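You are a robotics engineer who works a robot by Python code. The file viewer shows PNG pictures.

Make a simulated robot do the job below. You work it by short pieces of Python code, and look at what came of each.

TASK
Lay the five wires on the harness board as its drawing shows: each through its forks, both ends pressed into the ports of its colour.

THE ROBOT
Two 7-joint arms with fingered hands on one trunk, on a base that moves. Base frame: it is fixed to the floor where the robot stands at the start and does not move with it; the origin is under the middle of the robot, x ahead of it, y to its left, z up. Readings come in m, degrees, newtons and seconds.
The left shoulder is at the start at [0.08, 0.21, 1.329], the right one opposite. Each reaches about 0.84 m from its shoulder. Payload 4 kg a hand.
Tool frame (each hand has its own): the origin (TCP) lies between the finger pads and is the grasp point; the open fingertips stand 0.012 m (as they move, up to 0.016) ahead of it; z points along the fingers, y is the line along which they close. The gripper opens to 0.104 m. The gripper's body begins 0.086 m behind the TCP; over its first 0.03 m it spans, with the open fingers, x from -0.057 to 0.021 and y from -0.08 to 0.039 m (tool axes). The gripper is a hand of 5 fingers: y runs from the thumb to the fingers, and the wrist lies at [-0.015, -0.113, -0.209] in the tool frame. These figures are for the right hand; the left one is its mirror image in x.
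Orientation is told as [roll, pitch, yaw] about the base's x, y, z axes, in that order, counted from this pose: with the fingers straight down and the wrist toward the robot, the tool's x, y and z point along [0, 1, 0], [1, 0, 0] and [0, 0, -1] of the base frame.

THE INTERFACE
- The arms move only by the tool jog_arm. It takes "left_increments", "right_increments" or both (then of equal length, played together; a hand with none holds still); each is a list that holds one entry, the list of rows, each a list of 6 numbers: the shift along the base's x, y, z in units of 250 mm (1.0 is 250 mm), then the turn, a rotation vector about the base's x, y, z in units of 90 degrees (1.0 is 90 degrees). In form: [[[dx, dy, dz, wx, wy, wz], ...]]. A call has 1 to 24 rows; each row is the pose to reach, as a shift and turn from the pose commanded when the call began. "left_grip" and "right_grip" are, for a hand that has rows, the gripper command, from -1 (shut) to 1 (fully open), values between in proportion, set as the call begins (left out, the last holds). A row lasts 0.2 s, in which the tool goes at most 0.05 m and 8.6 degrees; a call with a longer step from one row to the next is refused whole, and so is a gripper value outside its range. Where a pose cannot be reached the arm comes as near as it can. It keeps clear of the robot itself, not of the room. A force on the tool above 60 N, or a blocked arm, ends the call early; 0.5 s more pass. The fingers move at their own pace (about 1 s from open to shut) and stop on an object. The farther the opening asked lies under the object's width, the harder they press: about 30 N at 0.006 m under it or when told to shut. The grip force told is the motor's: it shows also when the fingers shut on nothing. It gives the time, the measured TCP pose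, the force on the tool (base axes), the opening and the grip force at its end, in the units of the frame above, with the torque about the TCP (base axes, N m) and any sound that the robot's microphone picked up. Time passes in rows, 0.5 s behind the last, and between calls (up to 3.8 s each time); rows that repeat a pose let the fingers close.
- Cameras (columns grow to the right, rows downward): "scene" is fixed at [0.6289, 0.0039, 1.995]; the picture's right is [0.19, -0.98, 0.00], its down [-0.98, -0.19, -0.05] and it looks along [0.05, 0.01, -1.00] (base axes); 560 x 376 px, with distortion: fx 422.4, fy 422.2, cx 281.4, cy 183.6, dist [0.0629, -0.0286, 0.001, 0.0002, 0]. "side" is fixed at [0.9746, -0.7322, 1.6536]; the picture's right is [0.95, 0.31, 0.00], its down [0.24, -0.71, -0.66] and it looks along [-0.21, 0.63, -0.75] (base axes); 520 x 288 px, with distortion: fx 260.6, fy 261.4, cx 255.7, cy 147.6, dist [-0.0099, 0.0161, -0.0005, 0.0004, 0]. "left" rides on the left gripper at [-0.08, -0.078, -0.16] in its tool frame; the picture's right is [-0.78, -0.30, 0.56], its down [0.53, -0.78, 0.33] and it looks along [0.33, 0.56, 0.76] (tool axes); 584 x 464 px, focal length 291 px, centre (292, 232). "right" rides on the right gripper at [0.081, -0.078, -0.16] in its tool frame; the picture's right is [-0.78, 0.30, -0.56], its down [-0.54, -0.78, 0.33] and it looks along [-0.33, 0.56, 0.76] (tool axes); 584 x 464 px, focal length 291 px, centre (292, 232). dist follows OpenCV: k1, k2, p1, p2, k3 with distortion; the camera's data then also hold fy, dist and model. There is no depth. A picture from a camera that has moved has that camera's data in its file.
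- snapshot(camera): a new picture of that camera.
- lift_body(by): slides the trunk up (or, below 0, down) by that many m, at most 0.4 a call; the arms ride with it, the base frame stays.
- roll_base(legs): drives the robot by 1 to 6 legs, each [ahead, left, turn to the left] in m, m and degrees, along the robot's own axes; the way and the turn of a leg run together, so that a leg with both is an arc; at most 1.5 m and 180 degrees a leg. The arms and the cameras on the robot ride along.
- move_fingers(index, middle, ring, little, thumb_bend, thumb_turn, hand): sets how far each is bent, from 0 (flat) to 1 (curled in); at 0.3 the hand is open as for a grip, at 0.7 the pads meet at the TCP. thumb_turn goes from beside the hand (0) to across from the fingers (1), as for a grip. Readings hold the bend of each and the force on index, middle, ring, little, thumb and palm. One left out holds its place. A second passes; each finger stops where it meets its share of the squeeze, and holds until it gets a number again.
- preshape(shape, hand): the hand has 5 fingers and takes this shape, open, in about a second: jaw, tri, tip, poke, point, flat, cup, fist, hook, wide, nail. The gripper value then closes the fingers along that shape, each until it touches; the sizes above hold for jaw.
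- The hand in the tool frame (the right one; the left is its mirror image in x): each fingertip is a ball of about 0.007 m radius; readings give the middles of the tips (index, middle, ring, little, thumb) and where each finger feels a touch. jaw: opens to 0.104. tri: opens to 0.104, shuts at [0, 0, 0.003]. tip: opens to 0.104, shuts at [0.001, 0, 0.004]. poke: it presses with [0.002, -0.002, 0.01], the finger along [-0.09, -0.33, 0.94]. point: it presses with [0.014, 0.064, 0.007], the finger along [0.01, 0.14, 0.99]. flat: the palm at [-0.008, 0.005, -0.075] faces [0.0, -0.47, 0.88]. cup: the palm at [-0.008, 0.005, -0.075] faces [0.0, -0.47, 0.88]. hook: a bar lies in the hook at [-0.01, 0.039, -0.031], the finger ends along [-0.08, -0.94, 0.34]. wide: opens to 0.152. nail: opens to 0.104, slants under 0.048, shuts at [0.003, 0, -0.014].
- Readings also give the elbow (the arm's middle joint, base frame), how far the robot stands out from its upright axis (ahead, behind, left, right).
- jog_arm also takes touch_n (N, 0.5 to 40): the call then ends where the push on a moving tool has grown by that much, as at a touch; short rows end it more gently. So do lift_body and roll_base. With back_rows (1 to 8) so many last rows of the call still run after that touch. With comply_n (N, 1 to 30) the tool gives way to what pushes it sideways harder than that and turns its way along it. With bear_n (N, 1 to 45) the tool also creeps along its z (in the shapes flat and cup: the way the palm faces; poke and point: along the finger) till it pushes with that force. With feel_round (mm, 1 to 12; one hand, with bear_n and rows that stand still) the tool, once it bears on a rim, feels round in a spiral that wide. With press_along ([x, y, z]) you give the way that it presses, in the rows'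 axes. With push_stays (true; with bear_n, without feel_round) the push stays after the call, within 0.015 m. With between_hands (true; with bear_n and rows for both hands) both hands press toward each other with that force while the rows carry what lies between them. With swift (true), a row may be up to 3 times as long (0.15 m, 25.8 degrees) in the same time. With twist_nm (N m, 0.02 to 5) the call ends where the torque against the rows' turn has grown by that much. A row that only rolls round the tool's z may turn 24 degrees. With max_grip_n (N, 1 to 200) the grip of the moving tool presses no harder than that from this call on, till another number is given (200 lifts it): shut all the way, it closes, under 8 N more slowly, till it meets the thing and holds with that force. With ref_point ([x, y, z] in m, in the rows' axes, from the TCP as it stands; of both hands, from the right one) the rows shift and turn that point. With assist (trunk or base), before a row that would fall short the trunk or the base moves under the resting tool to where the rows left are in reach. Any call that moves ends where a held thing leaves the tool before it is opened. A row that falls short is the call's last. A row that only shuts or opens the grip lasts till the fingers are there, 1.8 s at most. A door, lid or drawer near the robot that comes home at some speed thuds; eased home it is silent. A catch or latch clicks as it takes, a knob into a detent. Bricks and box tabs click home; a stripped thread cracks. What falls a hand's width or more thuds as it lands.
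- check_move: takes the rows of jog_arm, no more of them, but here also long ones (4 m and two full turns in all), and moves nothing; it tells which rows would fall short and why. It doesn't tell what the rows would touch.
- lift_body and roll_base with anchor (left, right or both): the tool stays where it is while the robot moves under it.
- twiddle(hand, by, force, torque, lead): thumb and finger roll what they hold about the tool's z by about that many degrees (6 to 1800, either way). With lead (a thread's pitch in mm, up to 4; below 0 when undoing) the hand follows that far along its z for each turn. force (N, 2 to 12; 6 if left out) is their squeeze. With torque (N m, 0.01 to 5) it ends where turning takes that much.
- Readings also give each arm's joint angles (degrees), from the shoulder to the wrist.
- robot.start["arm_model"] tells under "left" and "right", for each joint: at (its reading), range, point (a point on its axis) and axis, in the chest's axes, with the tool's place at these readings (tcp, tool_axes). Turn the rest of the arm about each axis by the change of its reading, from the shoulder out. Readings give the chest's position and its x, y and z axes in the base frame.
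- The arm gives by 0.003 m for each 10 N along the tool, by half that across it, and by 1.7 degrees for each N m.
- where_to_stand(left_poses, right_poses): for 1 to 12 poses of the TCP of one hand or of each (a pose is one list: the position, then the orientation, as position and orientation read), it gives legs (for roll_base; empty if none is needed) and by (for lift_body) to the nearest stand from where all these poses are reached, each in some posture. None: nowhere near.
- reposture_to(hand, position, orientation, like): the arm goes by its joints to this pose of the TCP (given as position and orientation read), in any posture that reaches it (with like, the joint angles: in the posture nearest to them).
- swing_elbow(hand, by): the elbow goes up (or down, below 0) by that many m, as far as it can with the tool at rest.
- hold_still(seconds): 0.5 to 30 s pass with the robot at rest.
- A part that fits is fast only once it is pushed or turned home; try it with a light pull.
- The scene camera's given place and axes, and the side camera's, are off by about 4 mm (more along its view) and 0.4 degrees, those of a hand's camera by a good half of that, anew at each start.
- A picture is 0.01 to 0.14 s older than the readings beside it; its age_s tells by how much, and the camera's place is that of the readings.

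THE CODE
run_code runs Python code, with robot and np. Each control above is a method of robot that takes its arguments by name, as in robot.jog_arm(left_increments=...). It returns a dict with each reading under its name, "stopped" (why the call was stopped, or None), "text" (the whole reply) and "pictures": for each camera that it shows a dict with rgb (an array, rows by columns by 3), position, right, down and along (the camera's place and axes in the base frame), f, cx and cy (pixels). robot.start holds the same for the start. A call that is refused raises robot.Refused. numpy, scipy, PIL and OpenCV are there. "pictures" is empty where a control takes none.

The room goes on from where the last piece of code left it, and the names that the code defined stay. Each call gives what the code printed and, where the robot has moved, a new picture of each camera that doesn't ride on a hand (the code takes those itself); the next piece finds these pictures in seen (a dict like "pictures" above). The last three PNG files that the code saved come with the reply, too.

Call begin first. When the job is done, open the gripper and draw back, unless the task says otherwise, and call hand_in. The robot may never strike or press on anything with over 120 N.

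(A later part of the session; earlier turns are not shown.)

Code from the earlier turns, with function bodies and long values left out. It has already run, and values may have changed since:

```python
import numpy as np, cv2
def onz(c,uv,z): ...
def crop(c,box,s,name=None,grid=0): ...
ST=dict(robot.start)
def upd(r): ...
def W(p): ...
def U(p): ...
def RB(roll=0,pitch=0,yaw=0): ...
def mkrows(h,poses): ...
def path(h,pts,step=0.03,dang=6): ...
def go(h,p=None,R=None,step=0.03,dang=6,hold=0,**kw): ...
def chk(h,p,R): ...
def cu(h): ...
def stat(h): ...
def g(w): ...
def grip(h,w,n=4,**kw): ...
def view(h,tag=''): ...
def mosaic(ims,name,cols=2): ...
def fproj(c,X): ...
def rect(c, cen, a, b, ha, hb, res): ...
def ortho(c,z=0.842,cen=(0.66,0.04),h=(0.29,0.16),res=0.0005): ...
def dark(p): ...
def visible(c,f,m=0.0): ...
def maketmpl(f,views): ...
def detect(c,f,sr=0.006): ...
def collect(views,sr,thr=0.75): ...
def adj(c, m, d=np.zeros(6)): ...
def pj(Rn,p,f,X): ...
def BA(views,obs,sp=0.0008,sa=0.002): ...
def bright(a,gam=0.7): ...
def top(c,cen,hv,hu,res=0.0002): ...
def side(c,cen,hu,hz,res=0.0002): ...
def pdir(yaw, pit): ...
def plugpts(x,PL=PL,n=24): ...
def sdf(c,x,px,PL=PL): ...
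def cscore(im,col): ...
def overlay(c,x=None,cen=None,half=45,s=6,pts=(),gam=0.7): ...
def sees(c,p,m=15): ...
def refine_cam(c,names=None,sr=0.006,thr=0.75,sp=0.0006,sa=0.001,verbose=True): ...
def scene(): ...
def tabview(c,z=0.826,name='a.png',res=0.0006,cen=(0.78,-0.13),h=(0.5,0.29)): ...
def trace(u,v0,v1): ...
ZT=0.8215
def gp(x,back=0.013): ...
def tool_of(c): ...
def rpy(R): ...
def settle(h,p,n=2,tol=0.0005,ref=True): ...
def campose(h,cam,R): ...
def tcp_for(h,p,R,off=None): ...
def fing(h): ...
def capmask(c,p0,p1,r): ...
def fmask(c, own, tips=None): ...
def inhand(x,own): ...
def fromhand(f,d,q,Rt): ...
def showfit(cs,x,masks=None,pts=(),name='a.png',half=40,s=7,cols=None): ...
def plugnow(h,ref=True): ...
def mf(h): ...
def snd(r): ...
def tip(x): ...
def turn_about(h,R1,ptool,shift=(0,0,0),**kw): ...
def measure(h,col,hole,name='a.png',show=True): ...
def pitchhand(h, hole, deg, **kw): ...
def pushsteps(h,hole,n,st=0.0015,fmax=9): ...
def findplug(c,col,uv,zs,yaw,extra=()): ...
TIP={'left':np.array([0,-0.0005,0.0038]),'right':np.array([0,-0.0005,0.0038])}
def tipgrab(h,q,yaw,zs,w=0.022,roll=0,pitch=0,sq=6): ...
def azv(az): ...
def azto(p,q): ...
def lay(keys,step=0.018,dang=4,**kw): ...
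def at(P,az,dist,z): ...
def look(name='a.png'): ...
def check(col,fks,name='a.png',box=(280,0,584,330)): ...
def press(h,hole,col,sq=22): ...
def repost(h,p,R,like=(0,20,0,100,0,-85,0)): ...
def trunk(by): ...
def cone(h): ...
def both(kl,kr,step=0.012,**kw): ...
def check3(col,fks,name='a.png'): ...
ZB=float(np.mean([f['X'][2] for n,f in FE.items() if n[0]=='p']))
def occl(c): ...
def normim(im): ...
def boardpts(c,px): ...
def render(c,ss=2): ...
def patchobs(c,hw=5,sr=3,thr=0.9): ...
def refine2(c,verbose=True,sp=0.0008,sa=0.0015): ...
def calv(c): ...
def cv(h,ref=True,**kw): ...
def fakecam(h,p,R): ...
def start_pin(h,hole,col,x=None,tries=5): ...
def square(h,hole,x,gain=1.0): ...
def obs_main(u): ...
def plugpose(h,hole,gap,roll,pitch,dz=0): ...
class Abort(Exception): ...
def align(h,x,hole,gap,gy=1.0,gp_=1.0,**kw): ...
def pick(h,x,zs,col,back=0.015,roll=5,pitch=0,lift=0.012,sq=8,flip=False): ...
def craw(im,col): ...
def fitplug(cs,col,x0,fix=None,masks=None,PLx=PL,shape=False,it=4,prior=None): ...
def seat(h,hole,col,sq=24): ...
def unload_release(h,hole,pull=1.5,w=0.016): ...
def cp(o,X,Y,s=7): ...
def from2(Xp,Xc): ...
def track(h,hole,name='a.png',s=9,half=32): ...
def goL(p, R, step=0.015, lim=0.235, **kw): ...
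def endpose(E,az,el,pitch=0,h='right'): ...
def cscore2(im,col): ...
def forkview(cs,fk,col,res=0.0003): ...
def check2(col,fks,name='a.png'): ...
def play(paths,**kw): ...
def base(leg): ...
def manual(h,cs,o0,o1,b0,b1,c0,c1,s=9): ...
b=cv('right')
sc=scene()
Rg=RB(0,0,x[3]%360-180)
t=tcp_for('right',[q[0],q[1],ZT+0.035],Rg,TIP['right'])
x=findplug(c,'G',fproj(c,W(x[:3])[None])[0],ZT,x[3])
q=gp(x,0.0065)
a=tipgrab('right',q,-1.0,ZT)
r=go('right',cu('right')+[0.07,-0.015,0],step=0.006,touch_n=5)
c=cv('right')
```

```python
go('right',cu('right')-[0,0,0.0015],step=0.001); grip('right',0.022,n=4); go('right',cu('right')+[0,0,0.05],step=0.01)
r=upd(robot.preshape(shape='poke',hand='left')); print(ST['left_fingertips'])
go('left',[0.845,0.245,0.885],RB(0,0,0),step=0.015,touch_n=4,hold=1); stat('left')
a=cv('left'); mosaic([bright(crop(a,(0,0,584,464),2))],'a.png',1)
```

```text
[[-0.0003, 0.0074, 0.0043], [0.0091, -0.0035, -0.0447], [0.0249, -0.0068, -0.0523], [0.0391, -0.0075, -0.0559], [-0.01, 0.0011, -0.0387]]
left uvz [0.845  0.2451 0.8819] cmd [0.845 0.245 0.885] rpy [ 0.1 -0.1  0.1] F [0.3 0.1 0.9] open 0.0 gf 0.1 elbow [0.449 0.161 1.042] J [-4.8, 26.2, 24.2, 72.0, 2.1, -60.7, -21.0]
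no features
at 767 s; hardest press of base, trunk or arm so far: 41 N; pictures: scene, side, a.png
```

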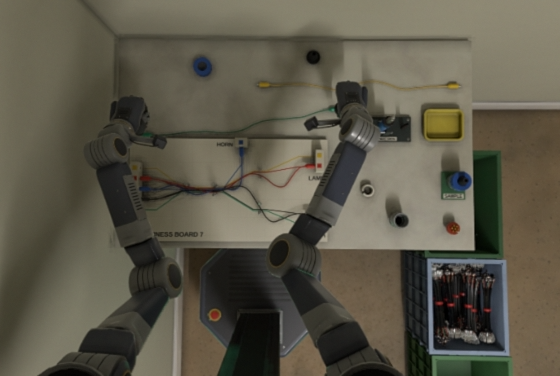

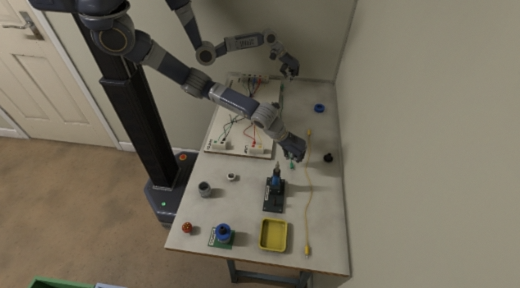

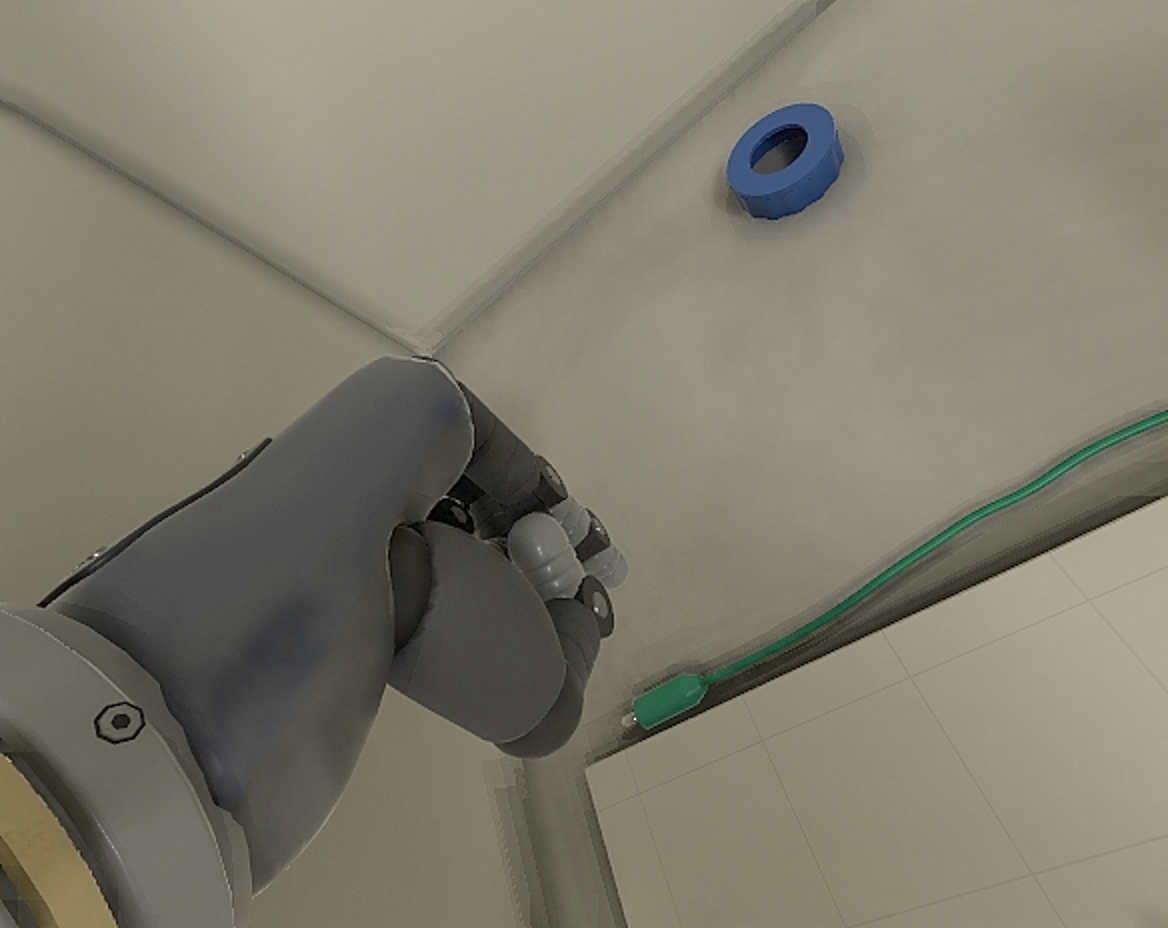

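```python
x=findplug(a,'G',(320,356),ZT,0)
for uv in [(293,384),(400,335),(583,249)]: print('edge',U(onz(a,uv,ZB)))
PK=np.array([-0.0003,0.0074,0.0043])
def pokepos(c):
    q,Rt=tool_of(c); return q+U(Rt@np.array(ST['left_fingertips'][0]))
print(pokepos(a))
q=gp(x,0.016); edge=U(onz(a,(330,367),ZB))[0]; print(q,edge)
Rg=RB(5,-5,0)
t=tcp_for('left',[edge+0.0085,q[1],ZT+0.032],Rg,PK)
r=go('left',t,Rg,step=0.01,touch_n=3,hold=1); print(r['stopped']); stat('left')
c=cv('left'); print(pokepos(c),pokepos(c)[2]-ZT); x=findplug(c,'G',fproj(c,W(x[:3])[None])[0],ZT,x[3])
mosaic([bright(c['rgb']),overlay(c,x,half=50,s=5)],'a.png')
```

```text
G [0.8111 0.2763 0.8272 1.1443 0.0012]
edge [0.8    0.3014 0.8367]
edge [0.7997 0.2115 0.8367]
edge [0.8002 0.1038 0.8367]
[0.8452 0.2423 0.8789]
[0.8114 0.2604 0.8272] 0.7999331871233759
None
left uvz [0.8014 0.2586 0.853 ] cmd [0.8007 0.2603 0.8571] rpy [ 5.2 -5.5 -0.3] F [-0.5  0.2  0.3] open 0.0 gf 0.0 elbow [0.378 0.166 1.024] J [-6.7, 13.0, 24.0, 80.3, 4.7, -50.4, -22.2]
refine2 left 34 0 med px 0.03 shift mm [-0.8  0.2 -0.2] deg [-0.01  0.02  0.01]
[0.8027 0.2567 0.8495] 0.02795918621800364
G [ 0.8114  0.2738  0.8272  0.7449 -0.0017]
at 769 s; hardest press of base, trunk or arm so far: 41 N; pictures: scene, side, a.png
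```

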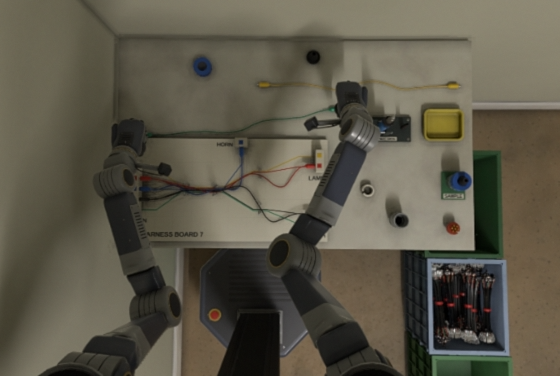

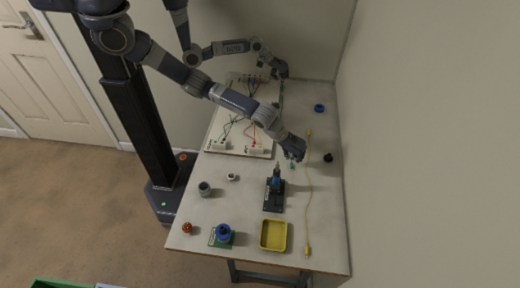

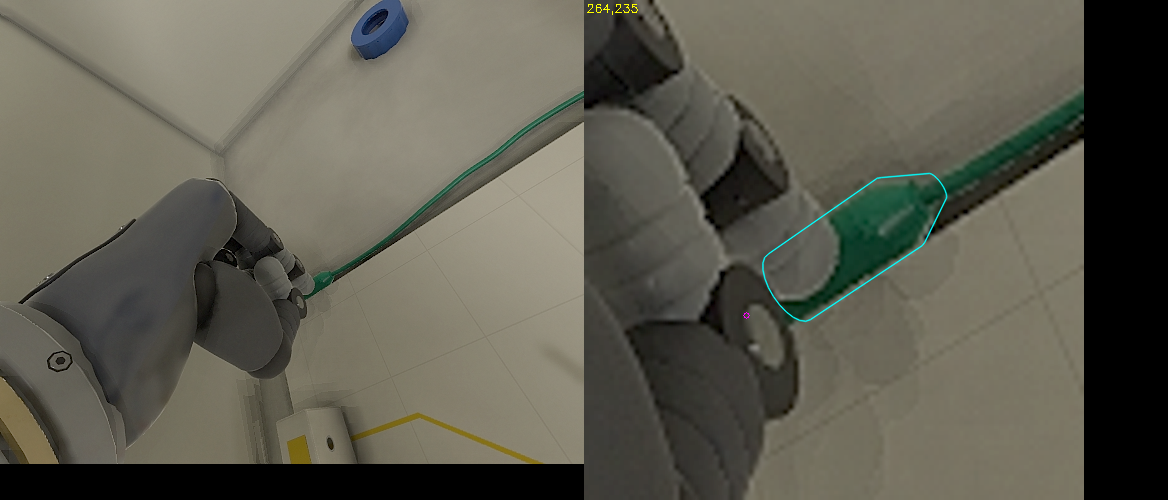

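```python
print(ST['left_fingertips'])
p=pokepos(c); q=gp(x,0.017)
go('left',cu('left')+[0.8080-p[0],q[1]-p[1],-0.004],step=0.004,hold=2)
c=cv('left'); print(pokepos(c))
r=go('left',cu('left')-[0,0,0.016],step=0.001,touch_n=1.5); c=cv('left'); p=pokepos(c); print(p,p[2]-ZT); stat('left'); fing('left')
mosaic([bright(c['rgb']),overlay(c,x,half=50,s=5)],'a.png')
```

```text
[[-0.0029, 0.0007, 0.0028], [0.0084, -0.003, -0.0469], [0.0251, -0.0064, -0.0546], [0.0363, -0.0093, -0.0609], [-0.0058, -0.0032, -0.0413]]
refine2 left 28 0 med px 0.04 shift mm [-0.2 -0.   0.1] deg [-0.01  0.01  0.04]
[0.8073 0.2576 0.8481]
STOPPED: stopped in row 10 (left hand): the force on the tool changed by as much as was asked; the commanded pose now lies on the row's line, as far along as the tool got
refine2 left 28 0 med px 0.04 shift mm [ 1.4 -0.6  0.1] deg [-0.01 -0.02 -0.01]
[0.8094 0.2588 0.8402] 0.018679661810828363
left uvz [0.8063 0.262  0.8441] cmd [0.8063 0.262  0.8441] rpy [ 5.  -5.2 -0.2] F [0.3 0.  0.2] open 0.0 gf 0.0 elbow [0.382 0.168 1.021] J [-6.1, 13.8, 24.0, 77.4, 4.9, -48.4, -23.0]
   0.0 0.0 [-0.0018  0.0026  0.0036 -0.0058 -0.0032 -0.0413] [0.2 0. ] [[-0.0013, 0.004, -0.0097], [-0.0014, -0.0073, -0.0099]]
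at 773 s; hardest press of base, trunk or arm so far: 41 N; pictures: scene, side, a.png
```

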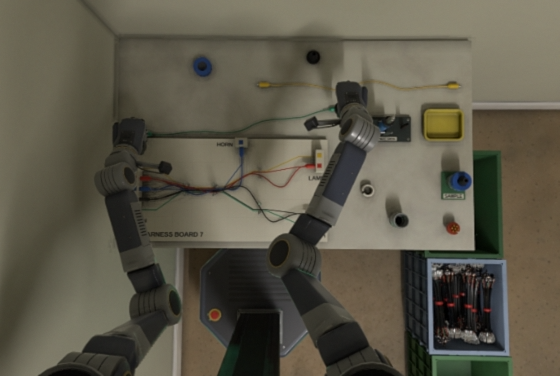

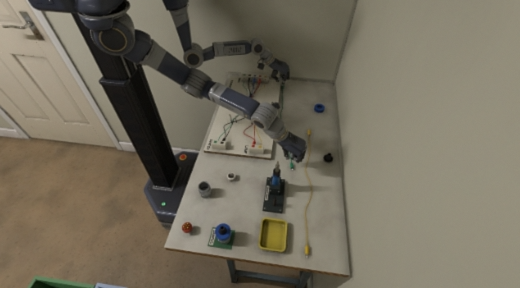

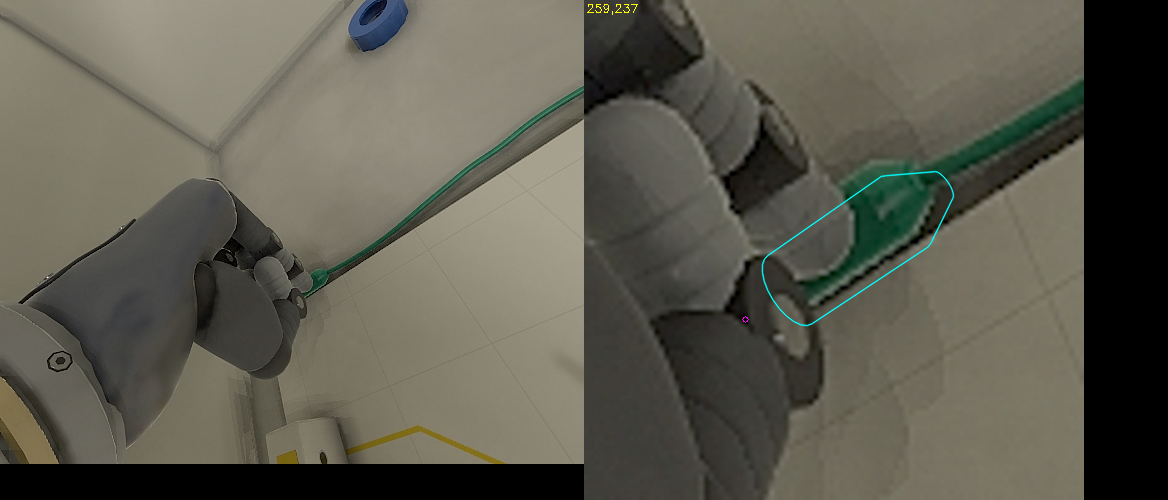

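```python
for i in range(10):
    Fz=U(ST['left_mean force'])[2] if i else 0
    d=[0.0015,0,0] if Fz>2.0 else [0.0003,0,-0.0018]
    r=go('left',cu('left')+d,hold=2); c=cv('left',False); p=pokepos(c); print(np.round(p-[0,0,ZT],4),mf('left'),ST['left_finger forces'][0])
    if p[2]-ZT<0.0085: break
c=cv('left'); print(pokepos(c)-[0,0,ZT])
mosaic([bright(c['rgb']),overlay(c,x,half=50,s=5)],'a.png')
```

```text
[0.8077 0.2572 0.016 ] [ 0.1 -0.   0.3] 0.2
[0.8072 0.2593 0.0143] [0.2 0.4 0.7] 0.3
[0.8058 0.2578 0.0129] [ 0.8  0.4 -0. ] 0.9
[0.8083 0.2593 0.0118] [-0.1 -0.1  0. ] 0.1
[0.8077 0.2581 0.009 ] [-0.1  0.6 -0.1] 0.0
[0.8074 0.2607 0.007 ] [-0.4  0.1 -0.2] 0.1
refine2 left 23 0 med px 0.06 shift mm [ 0.8 -1.5  0. ] deg [-0.02 -0.02 -0.  ]
[0.8082 0.2592 0.007 ]
at 778 s; hardest press of base, trunk or arm so far: 41 N; pictures: scene, side, a.png
```

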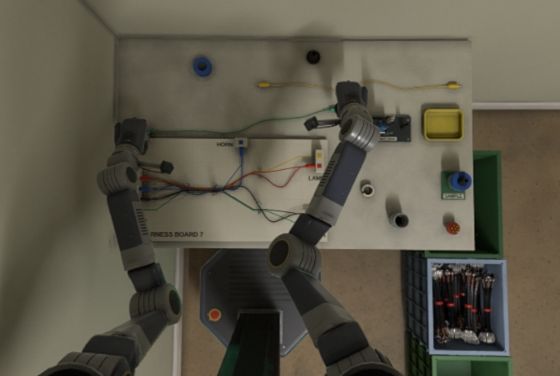

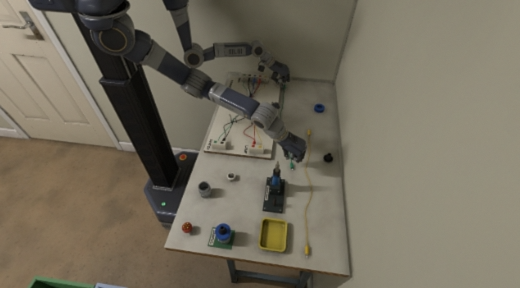

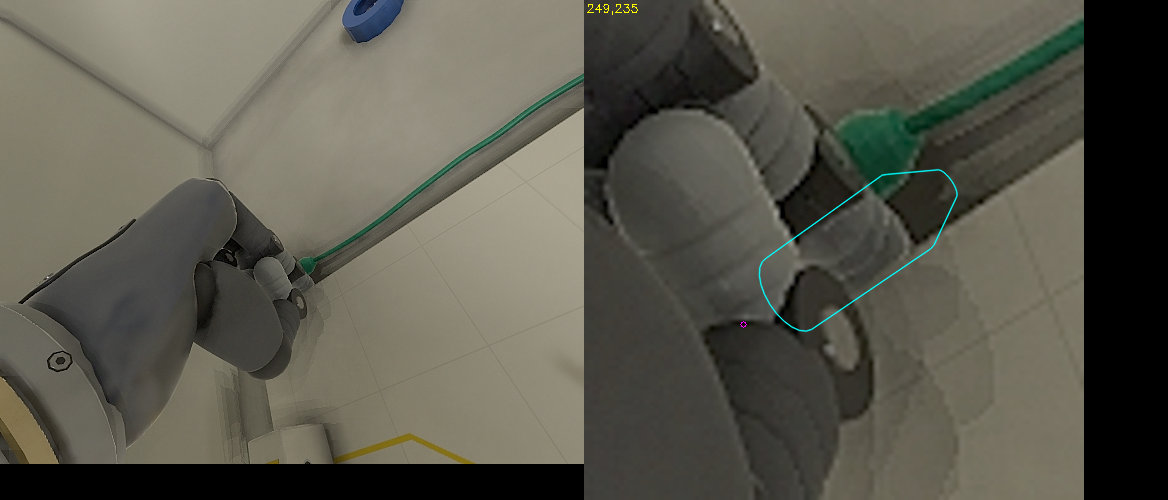

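```python
ims=[]
go('left',cu('left')+[0,0,0.001])
for i in range(3):
    r=go('left',cu('left')+[0.018,-0.003,0],step=0.003,touch_n=3,hold=1); c=cv('left',False); print(pokepos(c)-[0,0,ZT],mf('left'),r['stopped']); ims.append(bright(crop(c,(220,170,420,340),3)))
    if r['stopped']: break
mosaic(ims,'a.png',3)
```

```text
[0.8274 0.2577 0.0075] [-0.4  0.1 -0.2] None
[0.8442 0.2545 0.0068] [-0.4  0.1 -0.2] None
[0.8631 0.2504 0.0077] [-0.4  0.1 -0.2] None
at 784 s; hardest press of base, trunk or arm so far: 41 N; pictures: scene, side, a.png
```

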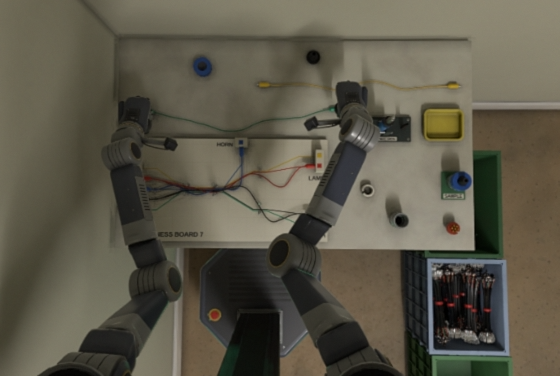

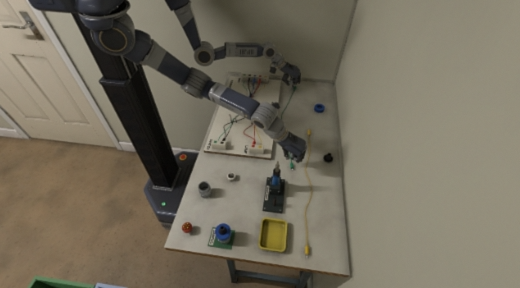

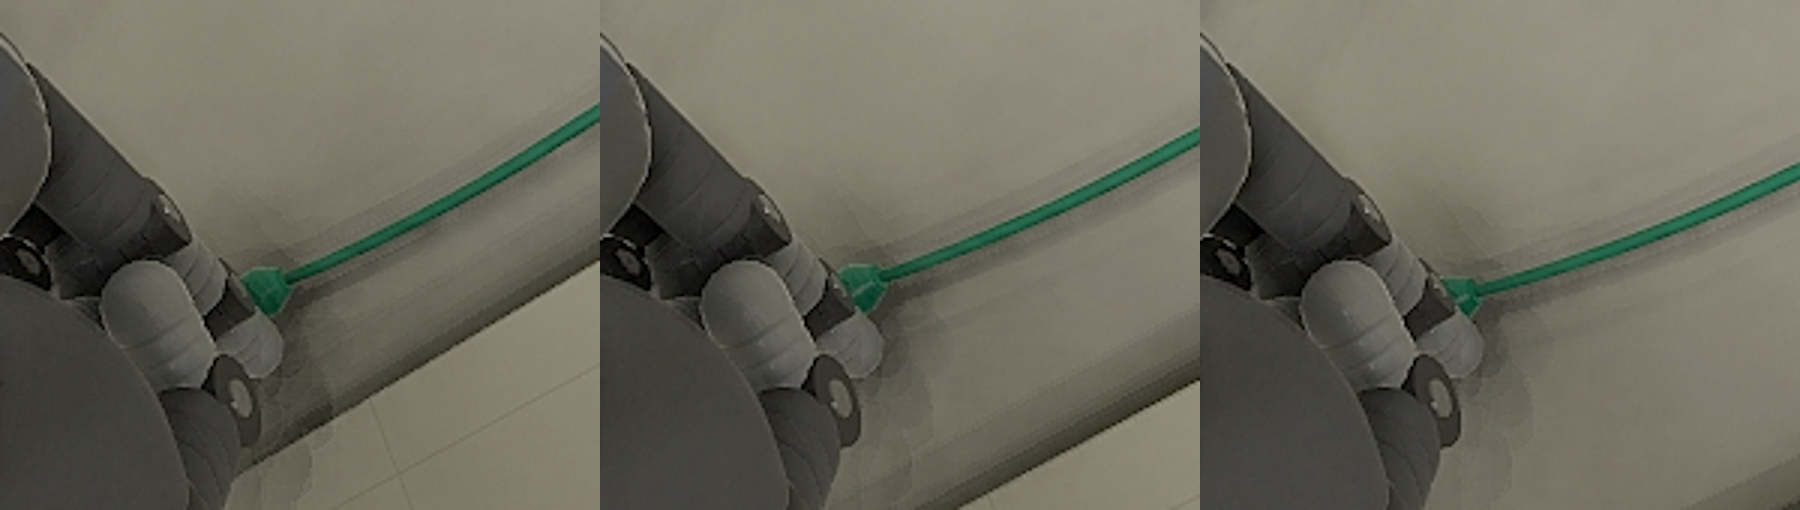

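```python
go('left',cu('left')+[-0.008,0,0.004],step=0.004); go('left',[0.865,0.235,0.885],RB(5,0,-15),step=0.012)
upd(robot.preshape(shape='nail',hand='left')); grip('left',0.021,n=6)
upd(robot.preshape(shape='nail',hand='right')); grip('right',0.021,n=6)
a=cv('left'); stat('left')
uv=fproj(a,W(np.array([0.880,0.262,ZT+0.0057]))[None])[0]; print(uv)
x=findplug(a,'G',uv,ZT,-22); mosaic([bright(a['rgb']),overlay(a,x,half=50,s=5)],'a.png')
```

```text
no features
left uvz [0.8648 0.2349 0.8833] cmd [0.865 0.235 0.885] rpy [  4.8   0.2 -14.6] F [-0.3 -0.5 -0.4] open 0.0209 gf 0.1 elbow [0.468 0.17  1.05 ] J [-1.2, 30.4, 19.7, 66.0, 7.0, -61.3, -36.8]
[311.1175 303.2304]
G [  0.8793   0.2702   0.8272 -10.9448   0.001 ]
at 795 s; hardest press of base, trunk or arm so far: 41 N; pictures: scene, side, a.png
```

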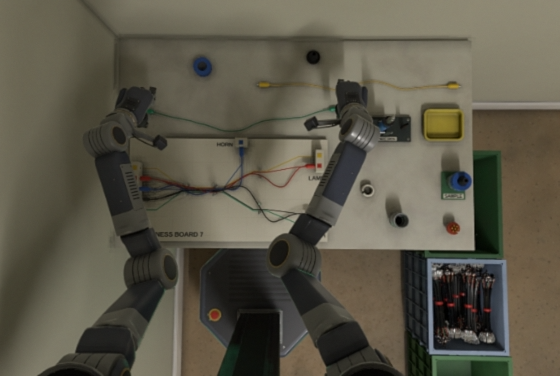

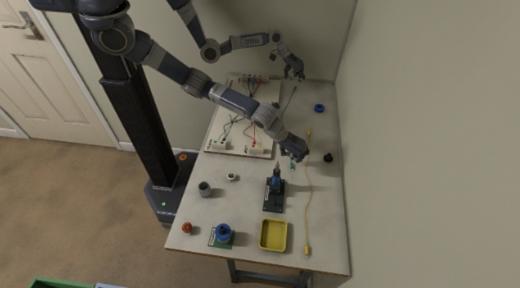

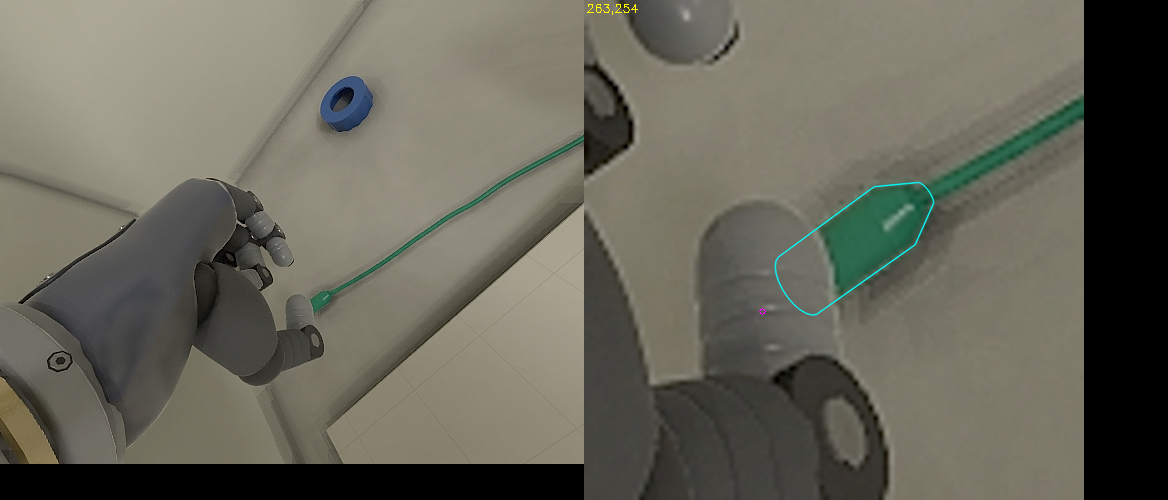

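```python
Rg=RB(5,0,x[3]); q=gp(x,0.015); q[2]=ZT+0.024
r=go('left',tcp_for('left',q,Rg),Rg,step=0.01,touch_n=4,hold=1); stat('left')
c=cv('left'); x=findplug(c,'G',fproj(c,W(x[:3])[None])[0],ZT,x[3]); o=overlay(c,x,half=40,s=5)
ims=pick('left',x,ZT,'G'); mosaic([o]+ims,'a.png',3)
```

```text
left uvz [0.8762 0.2588 0.8305] cmd [0.8778 0.2599 0.8313] rpy [  5.    0.2 -11. ] F [ 0.1 -0.5 -1.3] open 0.0208 gf 0.0 elbow [0.479 0.18  1.053] J [1.9, 32.6, 20.4, 52.8, 6.7, -50.0, -38.0]
no features
G [  0.8795   0.2694   0.8272 -10.1042   0.003 ]
 settle left err mm [1.5 1.6 1.5] [ 5.   0.2 -9.9]
 settle left err mm [-1.6  0.2  0.7] [ 4.9  0.3 -9.9]
 plug [  0.8796   0.27     0.8272 -10.116    0.001 ] offset mm [-0.6  0.2  0. ]
STOPPED: stopped in row 9 (left hand): the force on the tool changed by as much as was asked; the commanded pose now lies on the row's line, as far along as the tool got
 tips over surface [0.8787 0.2561 0.0066]
   0.0076 5.0 [-0.0039  0.0086 -0.0145 -0.0025 -0.0129 -0.0152] [6.8 4.4] [[-0.0042, 0.0065, -0.0109], [-0.0033, -0.0067, -0.0151]]
   0.0072 4.7 [-0.0039  0.0086 -0.0145 -0.0025 -0.0129 -0.0152] [3.7 3.7] [[-0.0032, 0.004, -0.014], [-0.0027, -0.0065, -0.0153]]
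   0.0061 7.9 [-0.0039  0.0086 -0.0145 -0.0023 -0.0138 -0.0149] [7.1 7. ] [[-0.0035, 0.0041, -0.0121], [-0.003, -0.0072, -0.0153]]
left uvz [0.8789 0.2585 0.8234] cmd [0.8793 0.2598 0.8259] rpy [ 5.   0.1 -9.9] F [-0.5 -0.7  0.2] open 0.0061 gf 7.9 elbow [0.478 0.179 1.056] J [2.2, 32.8, 20.2, 51.0, 6.2, -48.3, -37.0]
at 808 s; hardest press of base, trunk or arm so far: 41 N; pictures: scene, side, a.png
```

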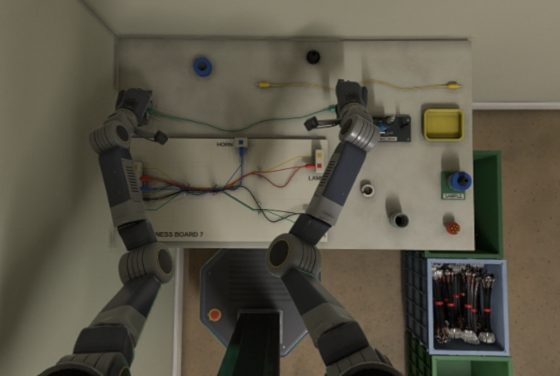

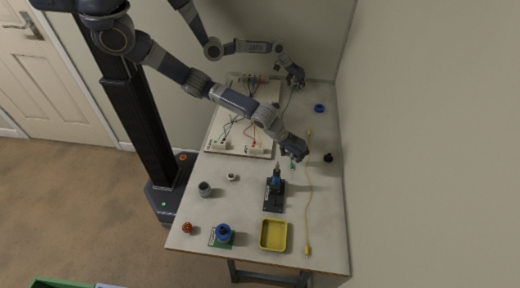

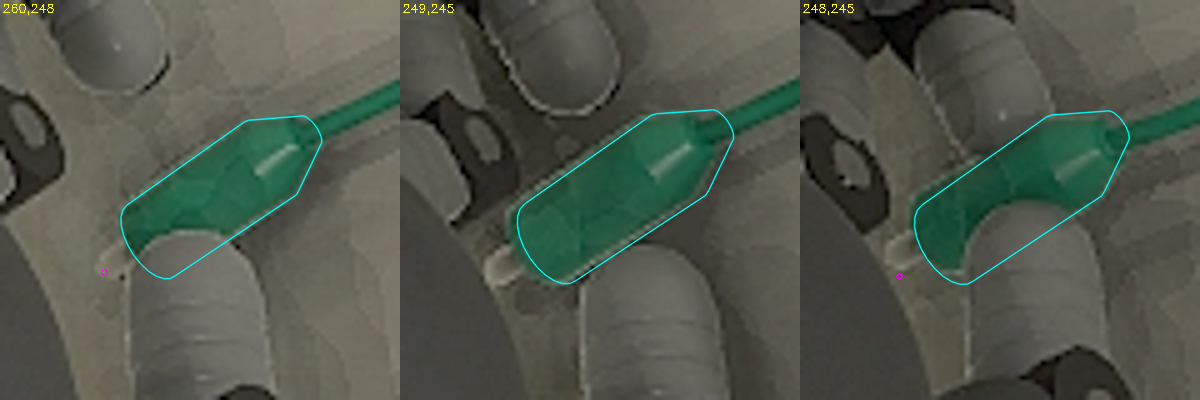

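```python
go('left',[0.86,0.235,0.88],RB(5,0,-5),step=0.01)
go('right',[0.80,-0.20,1.0],RB(0,0,0),step=0.02)
goL([0.78,0.222,0.905],RB(5,0,0),step=0.012); fing('left')
go('right',[0.70,-0.08,1.0],RB(0,-15,40),step=0.02)
base([-0.078,-0.02,0])
goL([0.68,0.215,0.905],RB(5,-6,0),step=0.012); stat('left'); fing('left')
sc=scene(); t=tabview(sc,name='b.png',cen=(0.76,0.0),h=(0.35,0.22),res=0.0006)
```

```text
0.0059 7.7 [-0.0039  0.0086 -0.0145 -0.0024 -0.0124 -0.0154] [7.4 7.1] [[-0.0032, 0.0037, -0.0126], [-0.0025, -0.0069, -0.0153]]
base [ 0.1789 -0.0509  0.    ] 10.3
left uvz [0.7812 0.2221 0.9047] cmd [0.7812 0.2221 0.9047] rpy [ 5.   0.1 -0.2] F [ 0.4 -0.5 -0.1] open 0.0059 gf 7.9 elbow [0.381 0.145 1.047] J [-4.8, 28.5, 19.3, 72.6, -4.1, -62.5, -16.6]
right uvz [ 0.7002 -0.0836  0.9992] cmd [ 0.7002 -0.0836  0.9992] rpy [  0.  -14.9  40.4] F [ 0.1  0.2 -0.9] open 0.0208 gf 0.1 elbow [ 0.316 -0.135  1.05 ] J [-57.1, 28.6, 62.1, 98.7, 12.9, -76.4, -49.6]
left uvz [0.6778 0.2148 0.9021] cmd [0.68  0.215 0.905] rpy [ 5.1 -5.9  0.1] F [-0.4 -0.6 -0.9] open 0.0059 gf 8.0 elbow [0.258 0.156 1.016] J [-8.5, 4.1, 19.2, 98.5, 2.7, -59.2, -13.2]
   0.0059 8.0 [-0.0039  0.0086 -0.0145 -0.0024 -0.0124 -0.0154] [7.4 7.2] [[-0.0033, 0.0042, -0.0137], [-0.0034, -0.007, -0.0143]]
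at 823 s; hardest press of base, trunk or arm so far: 41 N; pictures: scene, side, b.png
```

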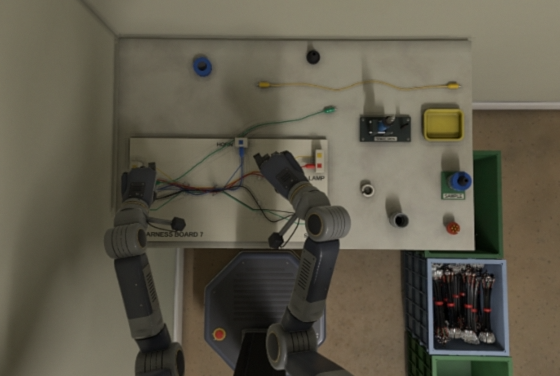

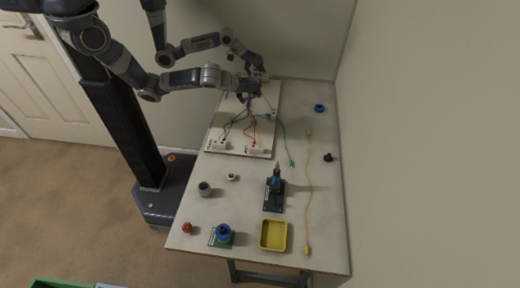

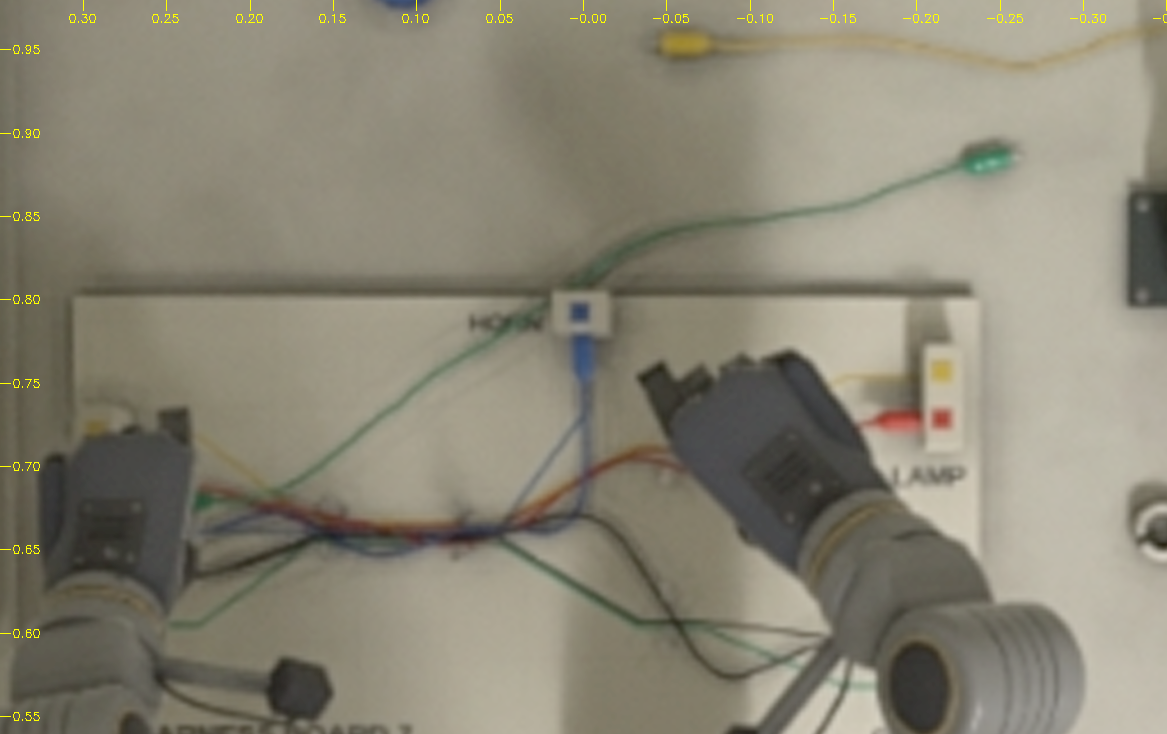

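```python
p,R=plugpose('left','mG',0.016,5,-18,0.030); print(p)
goL(p,R,step=0.01); stat('left'); fing('left')
Ro=RB(0,-33,82); po=campose('right',(0.607,0.02,1.01),Ro); print(po, chk('right',po,Ro))
r=go('right',po+[0,-0.03,0.03],Ro,step=0.02); stat('right')
sc=scene(); t=tabview(sc,name='b.png',cen=(0.70,0.0),h=(0.35,0.22),res=0.0006)
b=cv('right'); a=cv('left'); mosaic([bright(a['rgb']),bright(b['rgb'])],'a.png')
```

```text
[0.6109 0.2318 0.8745]
left uvz [0.6112 0.2319 0.8725] cmd [0.6109 0.2318 0.8745] rpy [  4.9 -18.2   0.2] F [-0.3 -0.3  0.7] open 0.0059 gf 8.0 elbow [0.14  0.171 1.04 ] J [-8.1, -19.0, 20.0, 103.5, 17.0, -30.8, -18.6]
   0.0059 8.0 [-0.0039  0.0086 -0.0145 -0.0024 -0.0124 -0.0154] [7.3 7.2] [[-0.0037, 0.0044, -0.0128], [-0.0031, -0.0073, -0.0135]]
[0.7082 0.16   0.9184] every row is in reach
right fingertips at the last pose, as now bent (base frame): [[0.665, 0.291, 0.94], [0.679, 0.255, 0.956], [0.695, 0.249, 0.961], [0.706, 0.245, 0.966], [0.667, 0.261, 0.921]]
right uvz [0.7099 0.1298 0.9499] cmd [0.7082 0.13   0.9484] rpy [  0.1 -33.   82. ] F [-0.3 -0.   0.9] open 0.0208 gf 0.0 elbow [ 0.398 -0.108  1.098] J [-43.0, 45.2, 52.4, 46.7, 37.4, -72.3, -94.2]
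refine2 right 42 4 med px 0.05 shift mm [-0.2 -0.1 -0.6] deg [ 0.01 -0.01 -0.01]
refine2 left 58 0 med px 0.04 shift mm [ 1.9  1.  -0.4] deg [-0.02 -0.02 -0.01]
at 829 s; hardest press of base, trunk or arm so far: 41 N; pictures: scene, side, b.png, a.png
```

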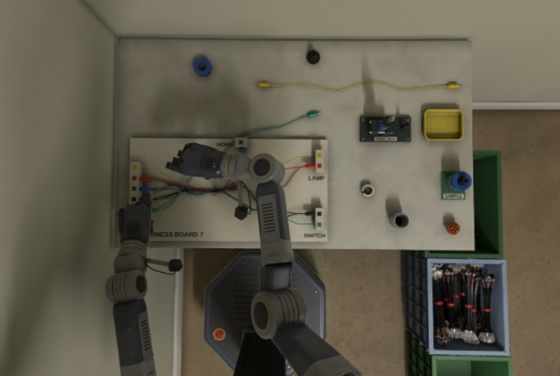

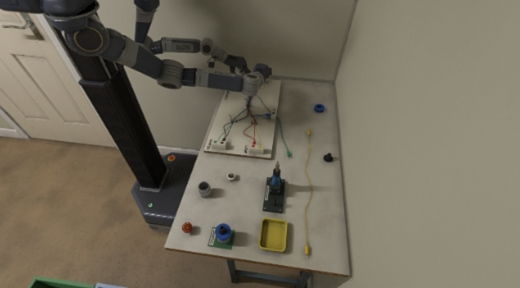

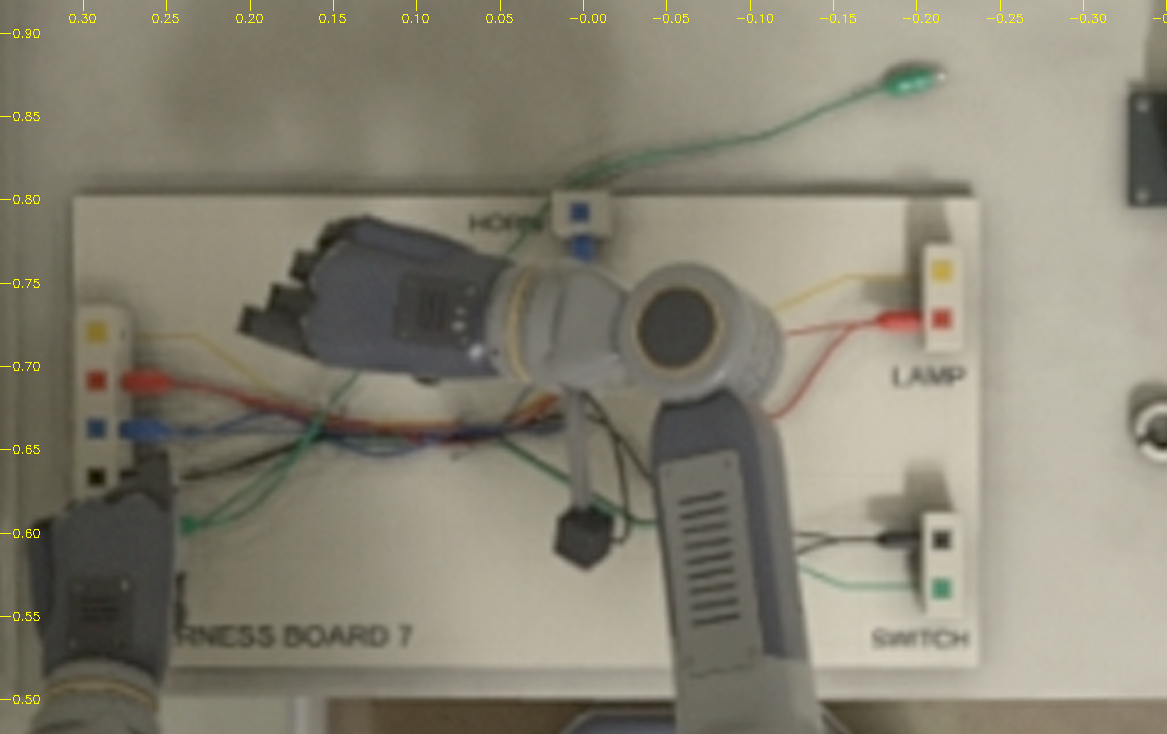

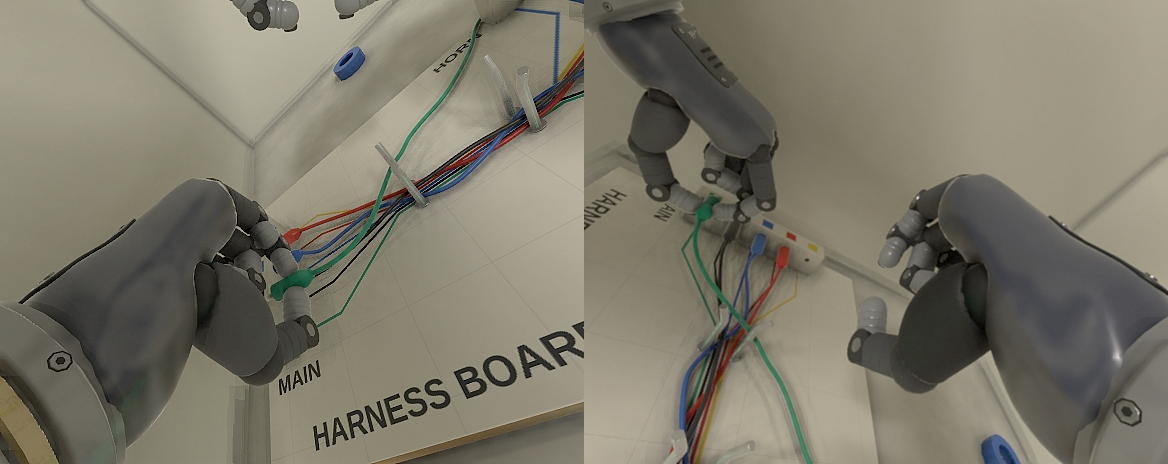

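```python
go('right',po,Ro,step=0.015)
x,cs=measure('left','G','mG',show=False)
p,R=plugpose('left','mG',0.012,5,-18,0.004)
r=go('left',p,R,step=0.005,touch_n=3,hold=1); print(r['stopped']); stat('left'); fing('left')
x,cs=measure('left','G','mG')
```

```text
plug [0.6073 0.2426 0.885 ] [-3.2  2.4] tip-hole mm [  2.4 -15.8  28.8] inhand [ 11.7  -1.2 -12.6] [1.   0.07 0.06]
None
left uvz [0.6089 0.2359 0.8475] cmd [0.6108 0.2358 0.848 ] rpy [  4.9 -18.2   0.2] F [-0.1 -0.8 -1.3] open 0.0057 gf 8.0 elbow [0.143 0.172 1.04 ] J [-9.6, -18.9, 21.3, 98.3, 19.9, -26.0, -21.5]
   0.0057 8.0 [-0.0036  0.008  -0.014  -0.0024 -0.0124 -0.0154] [7.9 7.5] [[-0.0016, 0.0028, -0.0117], [-0.0029, -0.0087, -0.0137]]
plug [0.6057 0.2463 0.8594] [-1.6  3. ] tip-hole mm [  0.5 -12.    3.3] inhand [ 11.5  -1.7 -13.1] [1.   0.04 0.05]
at 832 s; hardest press of base, trunk or arm so far: 41 N; pictures: scene, side, a.png
```

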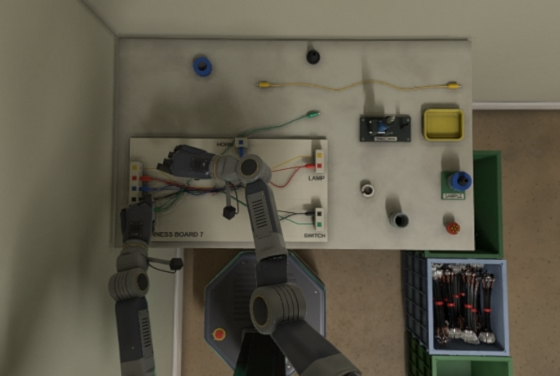

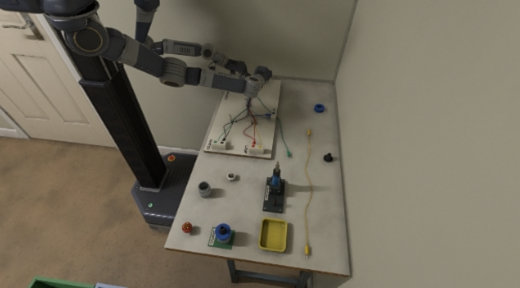

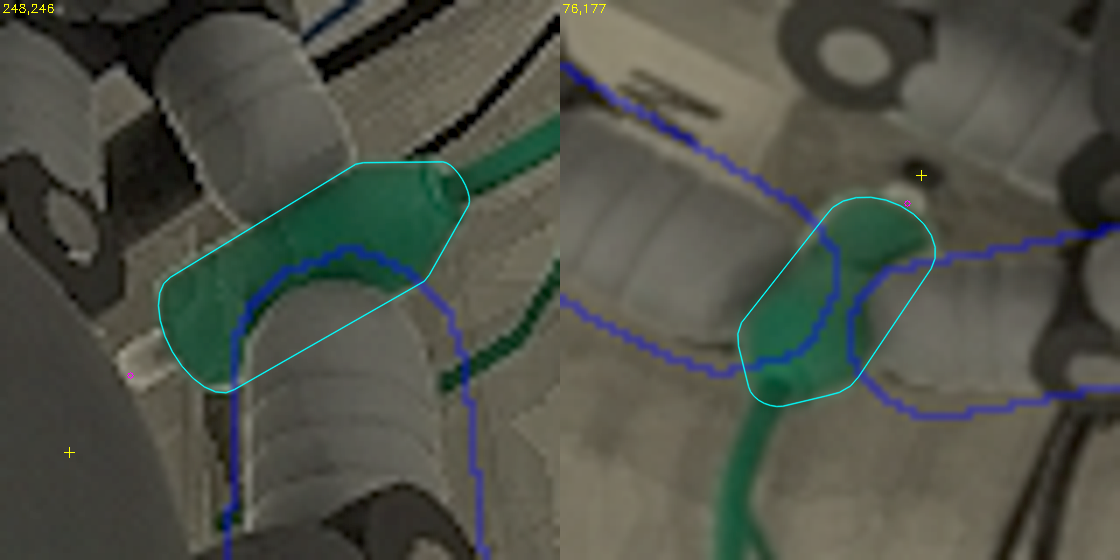

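```python
align(h:='left',x,'mG',0.004,0.7,0.7); fing('left'); x,cs=measure('left','G','mG')
ok=start_pin('left','mG','G',x); print(ok)
```

```text
0.0057 7.8 [-0.0036  0.008  -0.014  -0.0024 -0.0124 -0.0154] [7.9 7.5] [[-0.0022, 0.0031, -0.0119], [-0.0028, -0.0074, -0.014]]
plug [0.6052 0.2533 0.8567] [-0.6  1.5] tip-hole mm [-0.1 -5.   0.4] inhand [ 11.5  -1.7 -13.3] [1.   0.04 0.04]
plug [0.6063 0.2572 0.8568] [0.1 0.9] tip-hole mm [ 0.8 -1.1  0.4] inhand [ 11.5  -1.6 -12.9] [1.   0.04 0.04]
cmd [0.6109 0.2489 0.8452] face-hole mm [ 1.2 -8.3  0.5] F [ 0.3 -0.5 -0.7] [6.8, 0.0, 0.1, 0.0, 6.7, 0.0] []
cmd [0.6109 0.2509 0.8452] face-hole mm [ 0.7 -7.3  0.5] F [ 0.7 -1.8 -0.5] [7.3, 0.1, 0.0, 0.0, 6.5, 0.1] []
cmd [0.6109 0.2529 0.8452] face-hole mm [ 0.8 -5.6  0.8] F [ 0.8 -3.9 -0.2] [7.4, 0.0, 0.0, 0.0, 6.8, 0.0] []
plug [0.6057 0.2604 0.8566] [ 2.1 -3.3] tip-hole mm [-0.1  2.  -0.5] inhand [ 10.2  -2.5 -12.4] [ 1.   -0.02  0.1 ]
face gap -0.0069474024105337095
True
at 836 s; hardest press of base, trunk or arm so far: 41 N; pictures: scene, side, a.png, b.png
```

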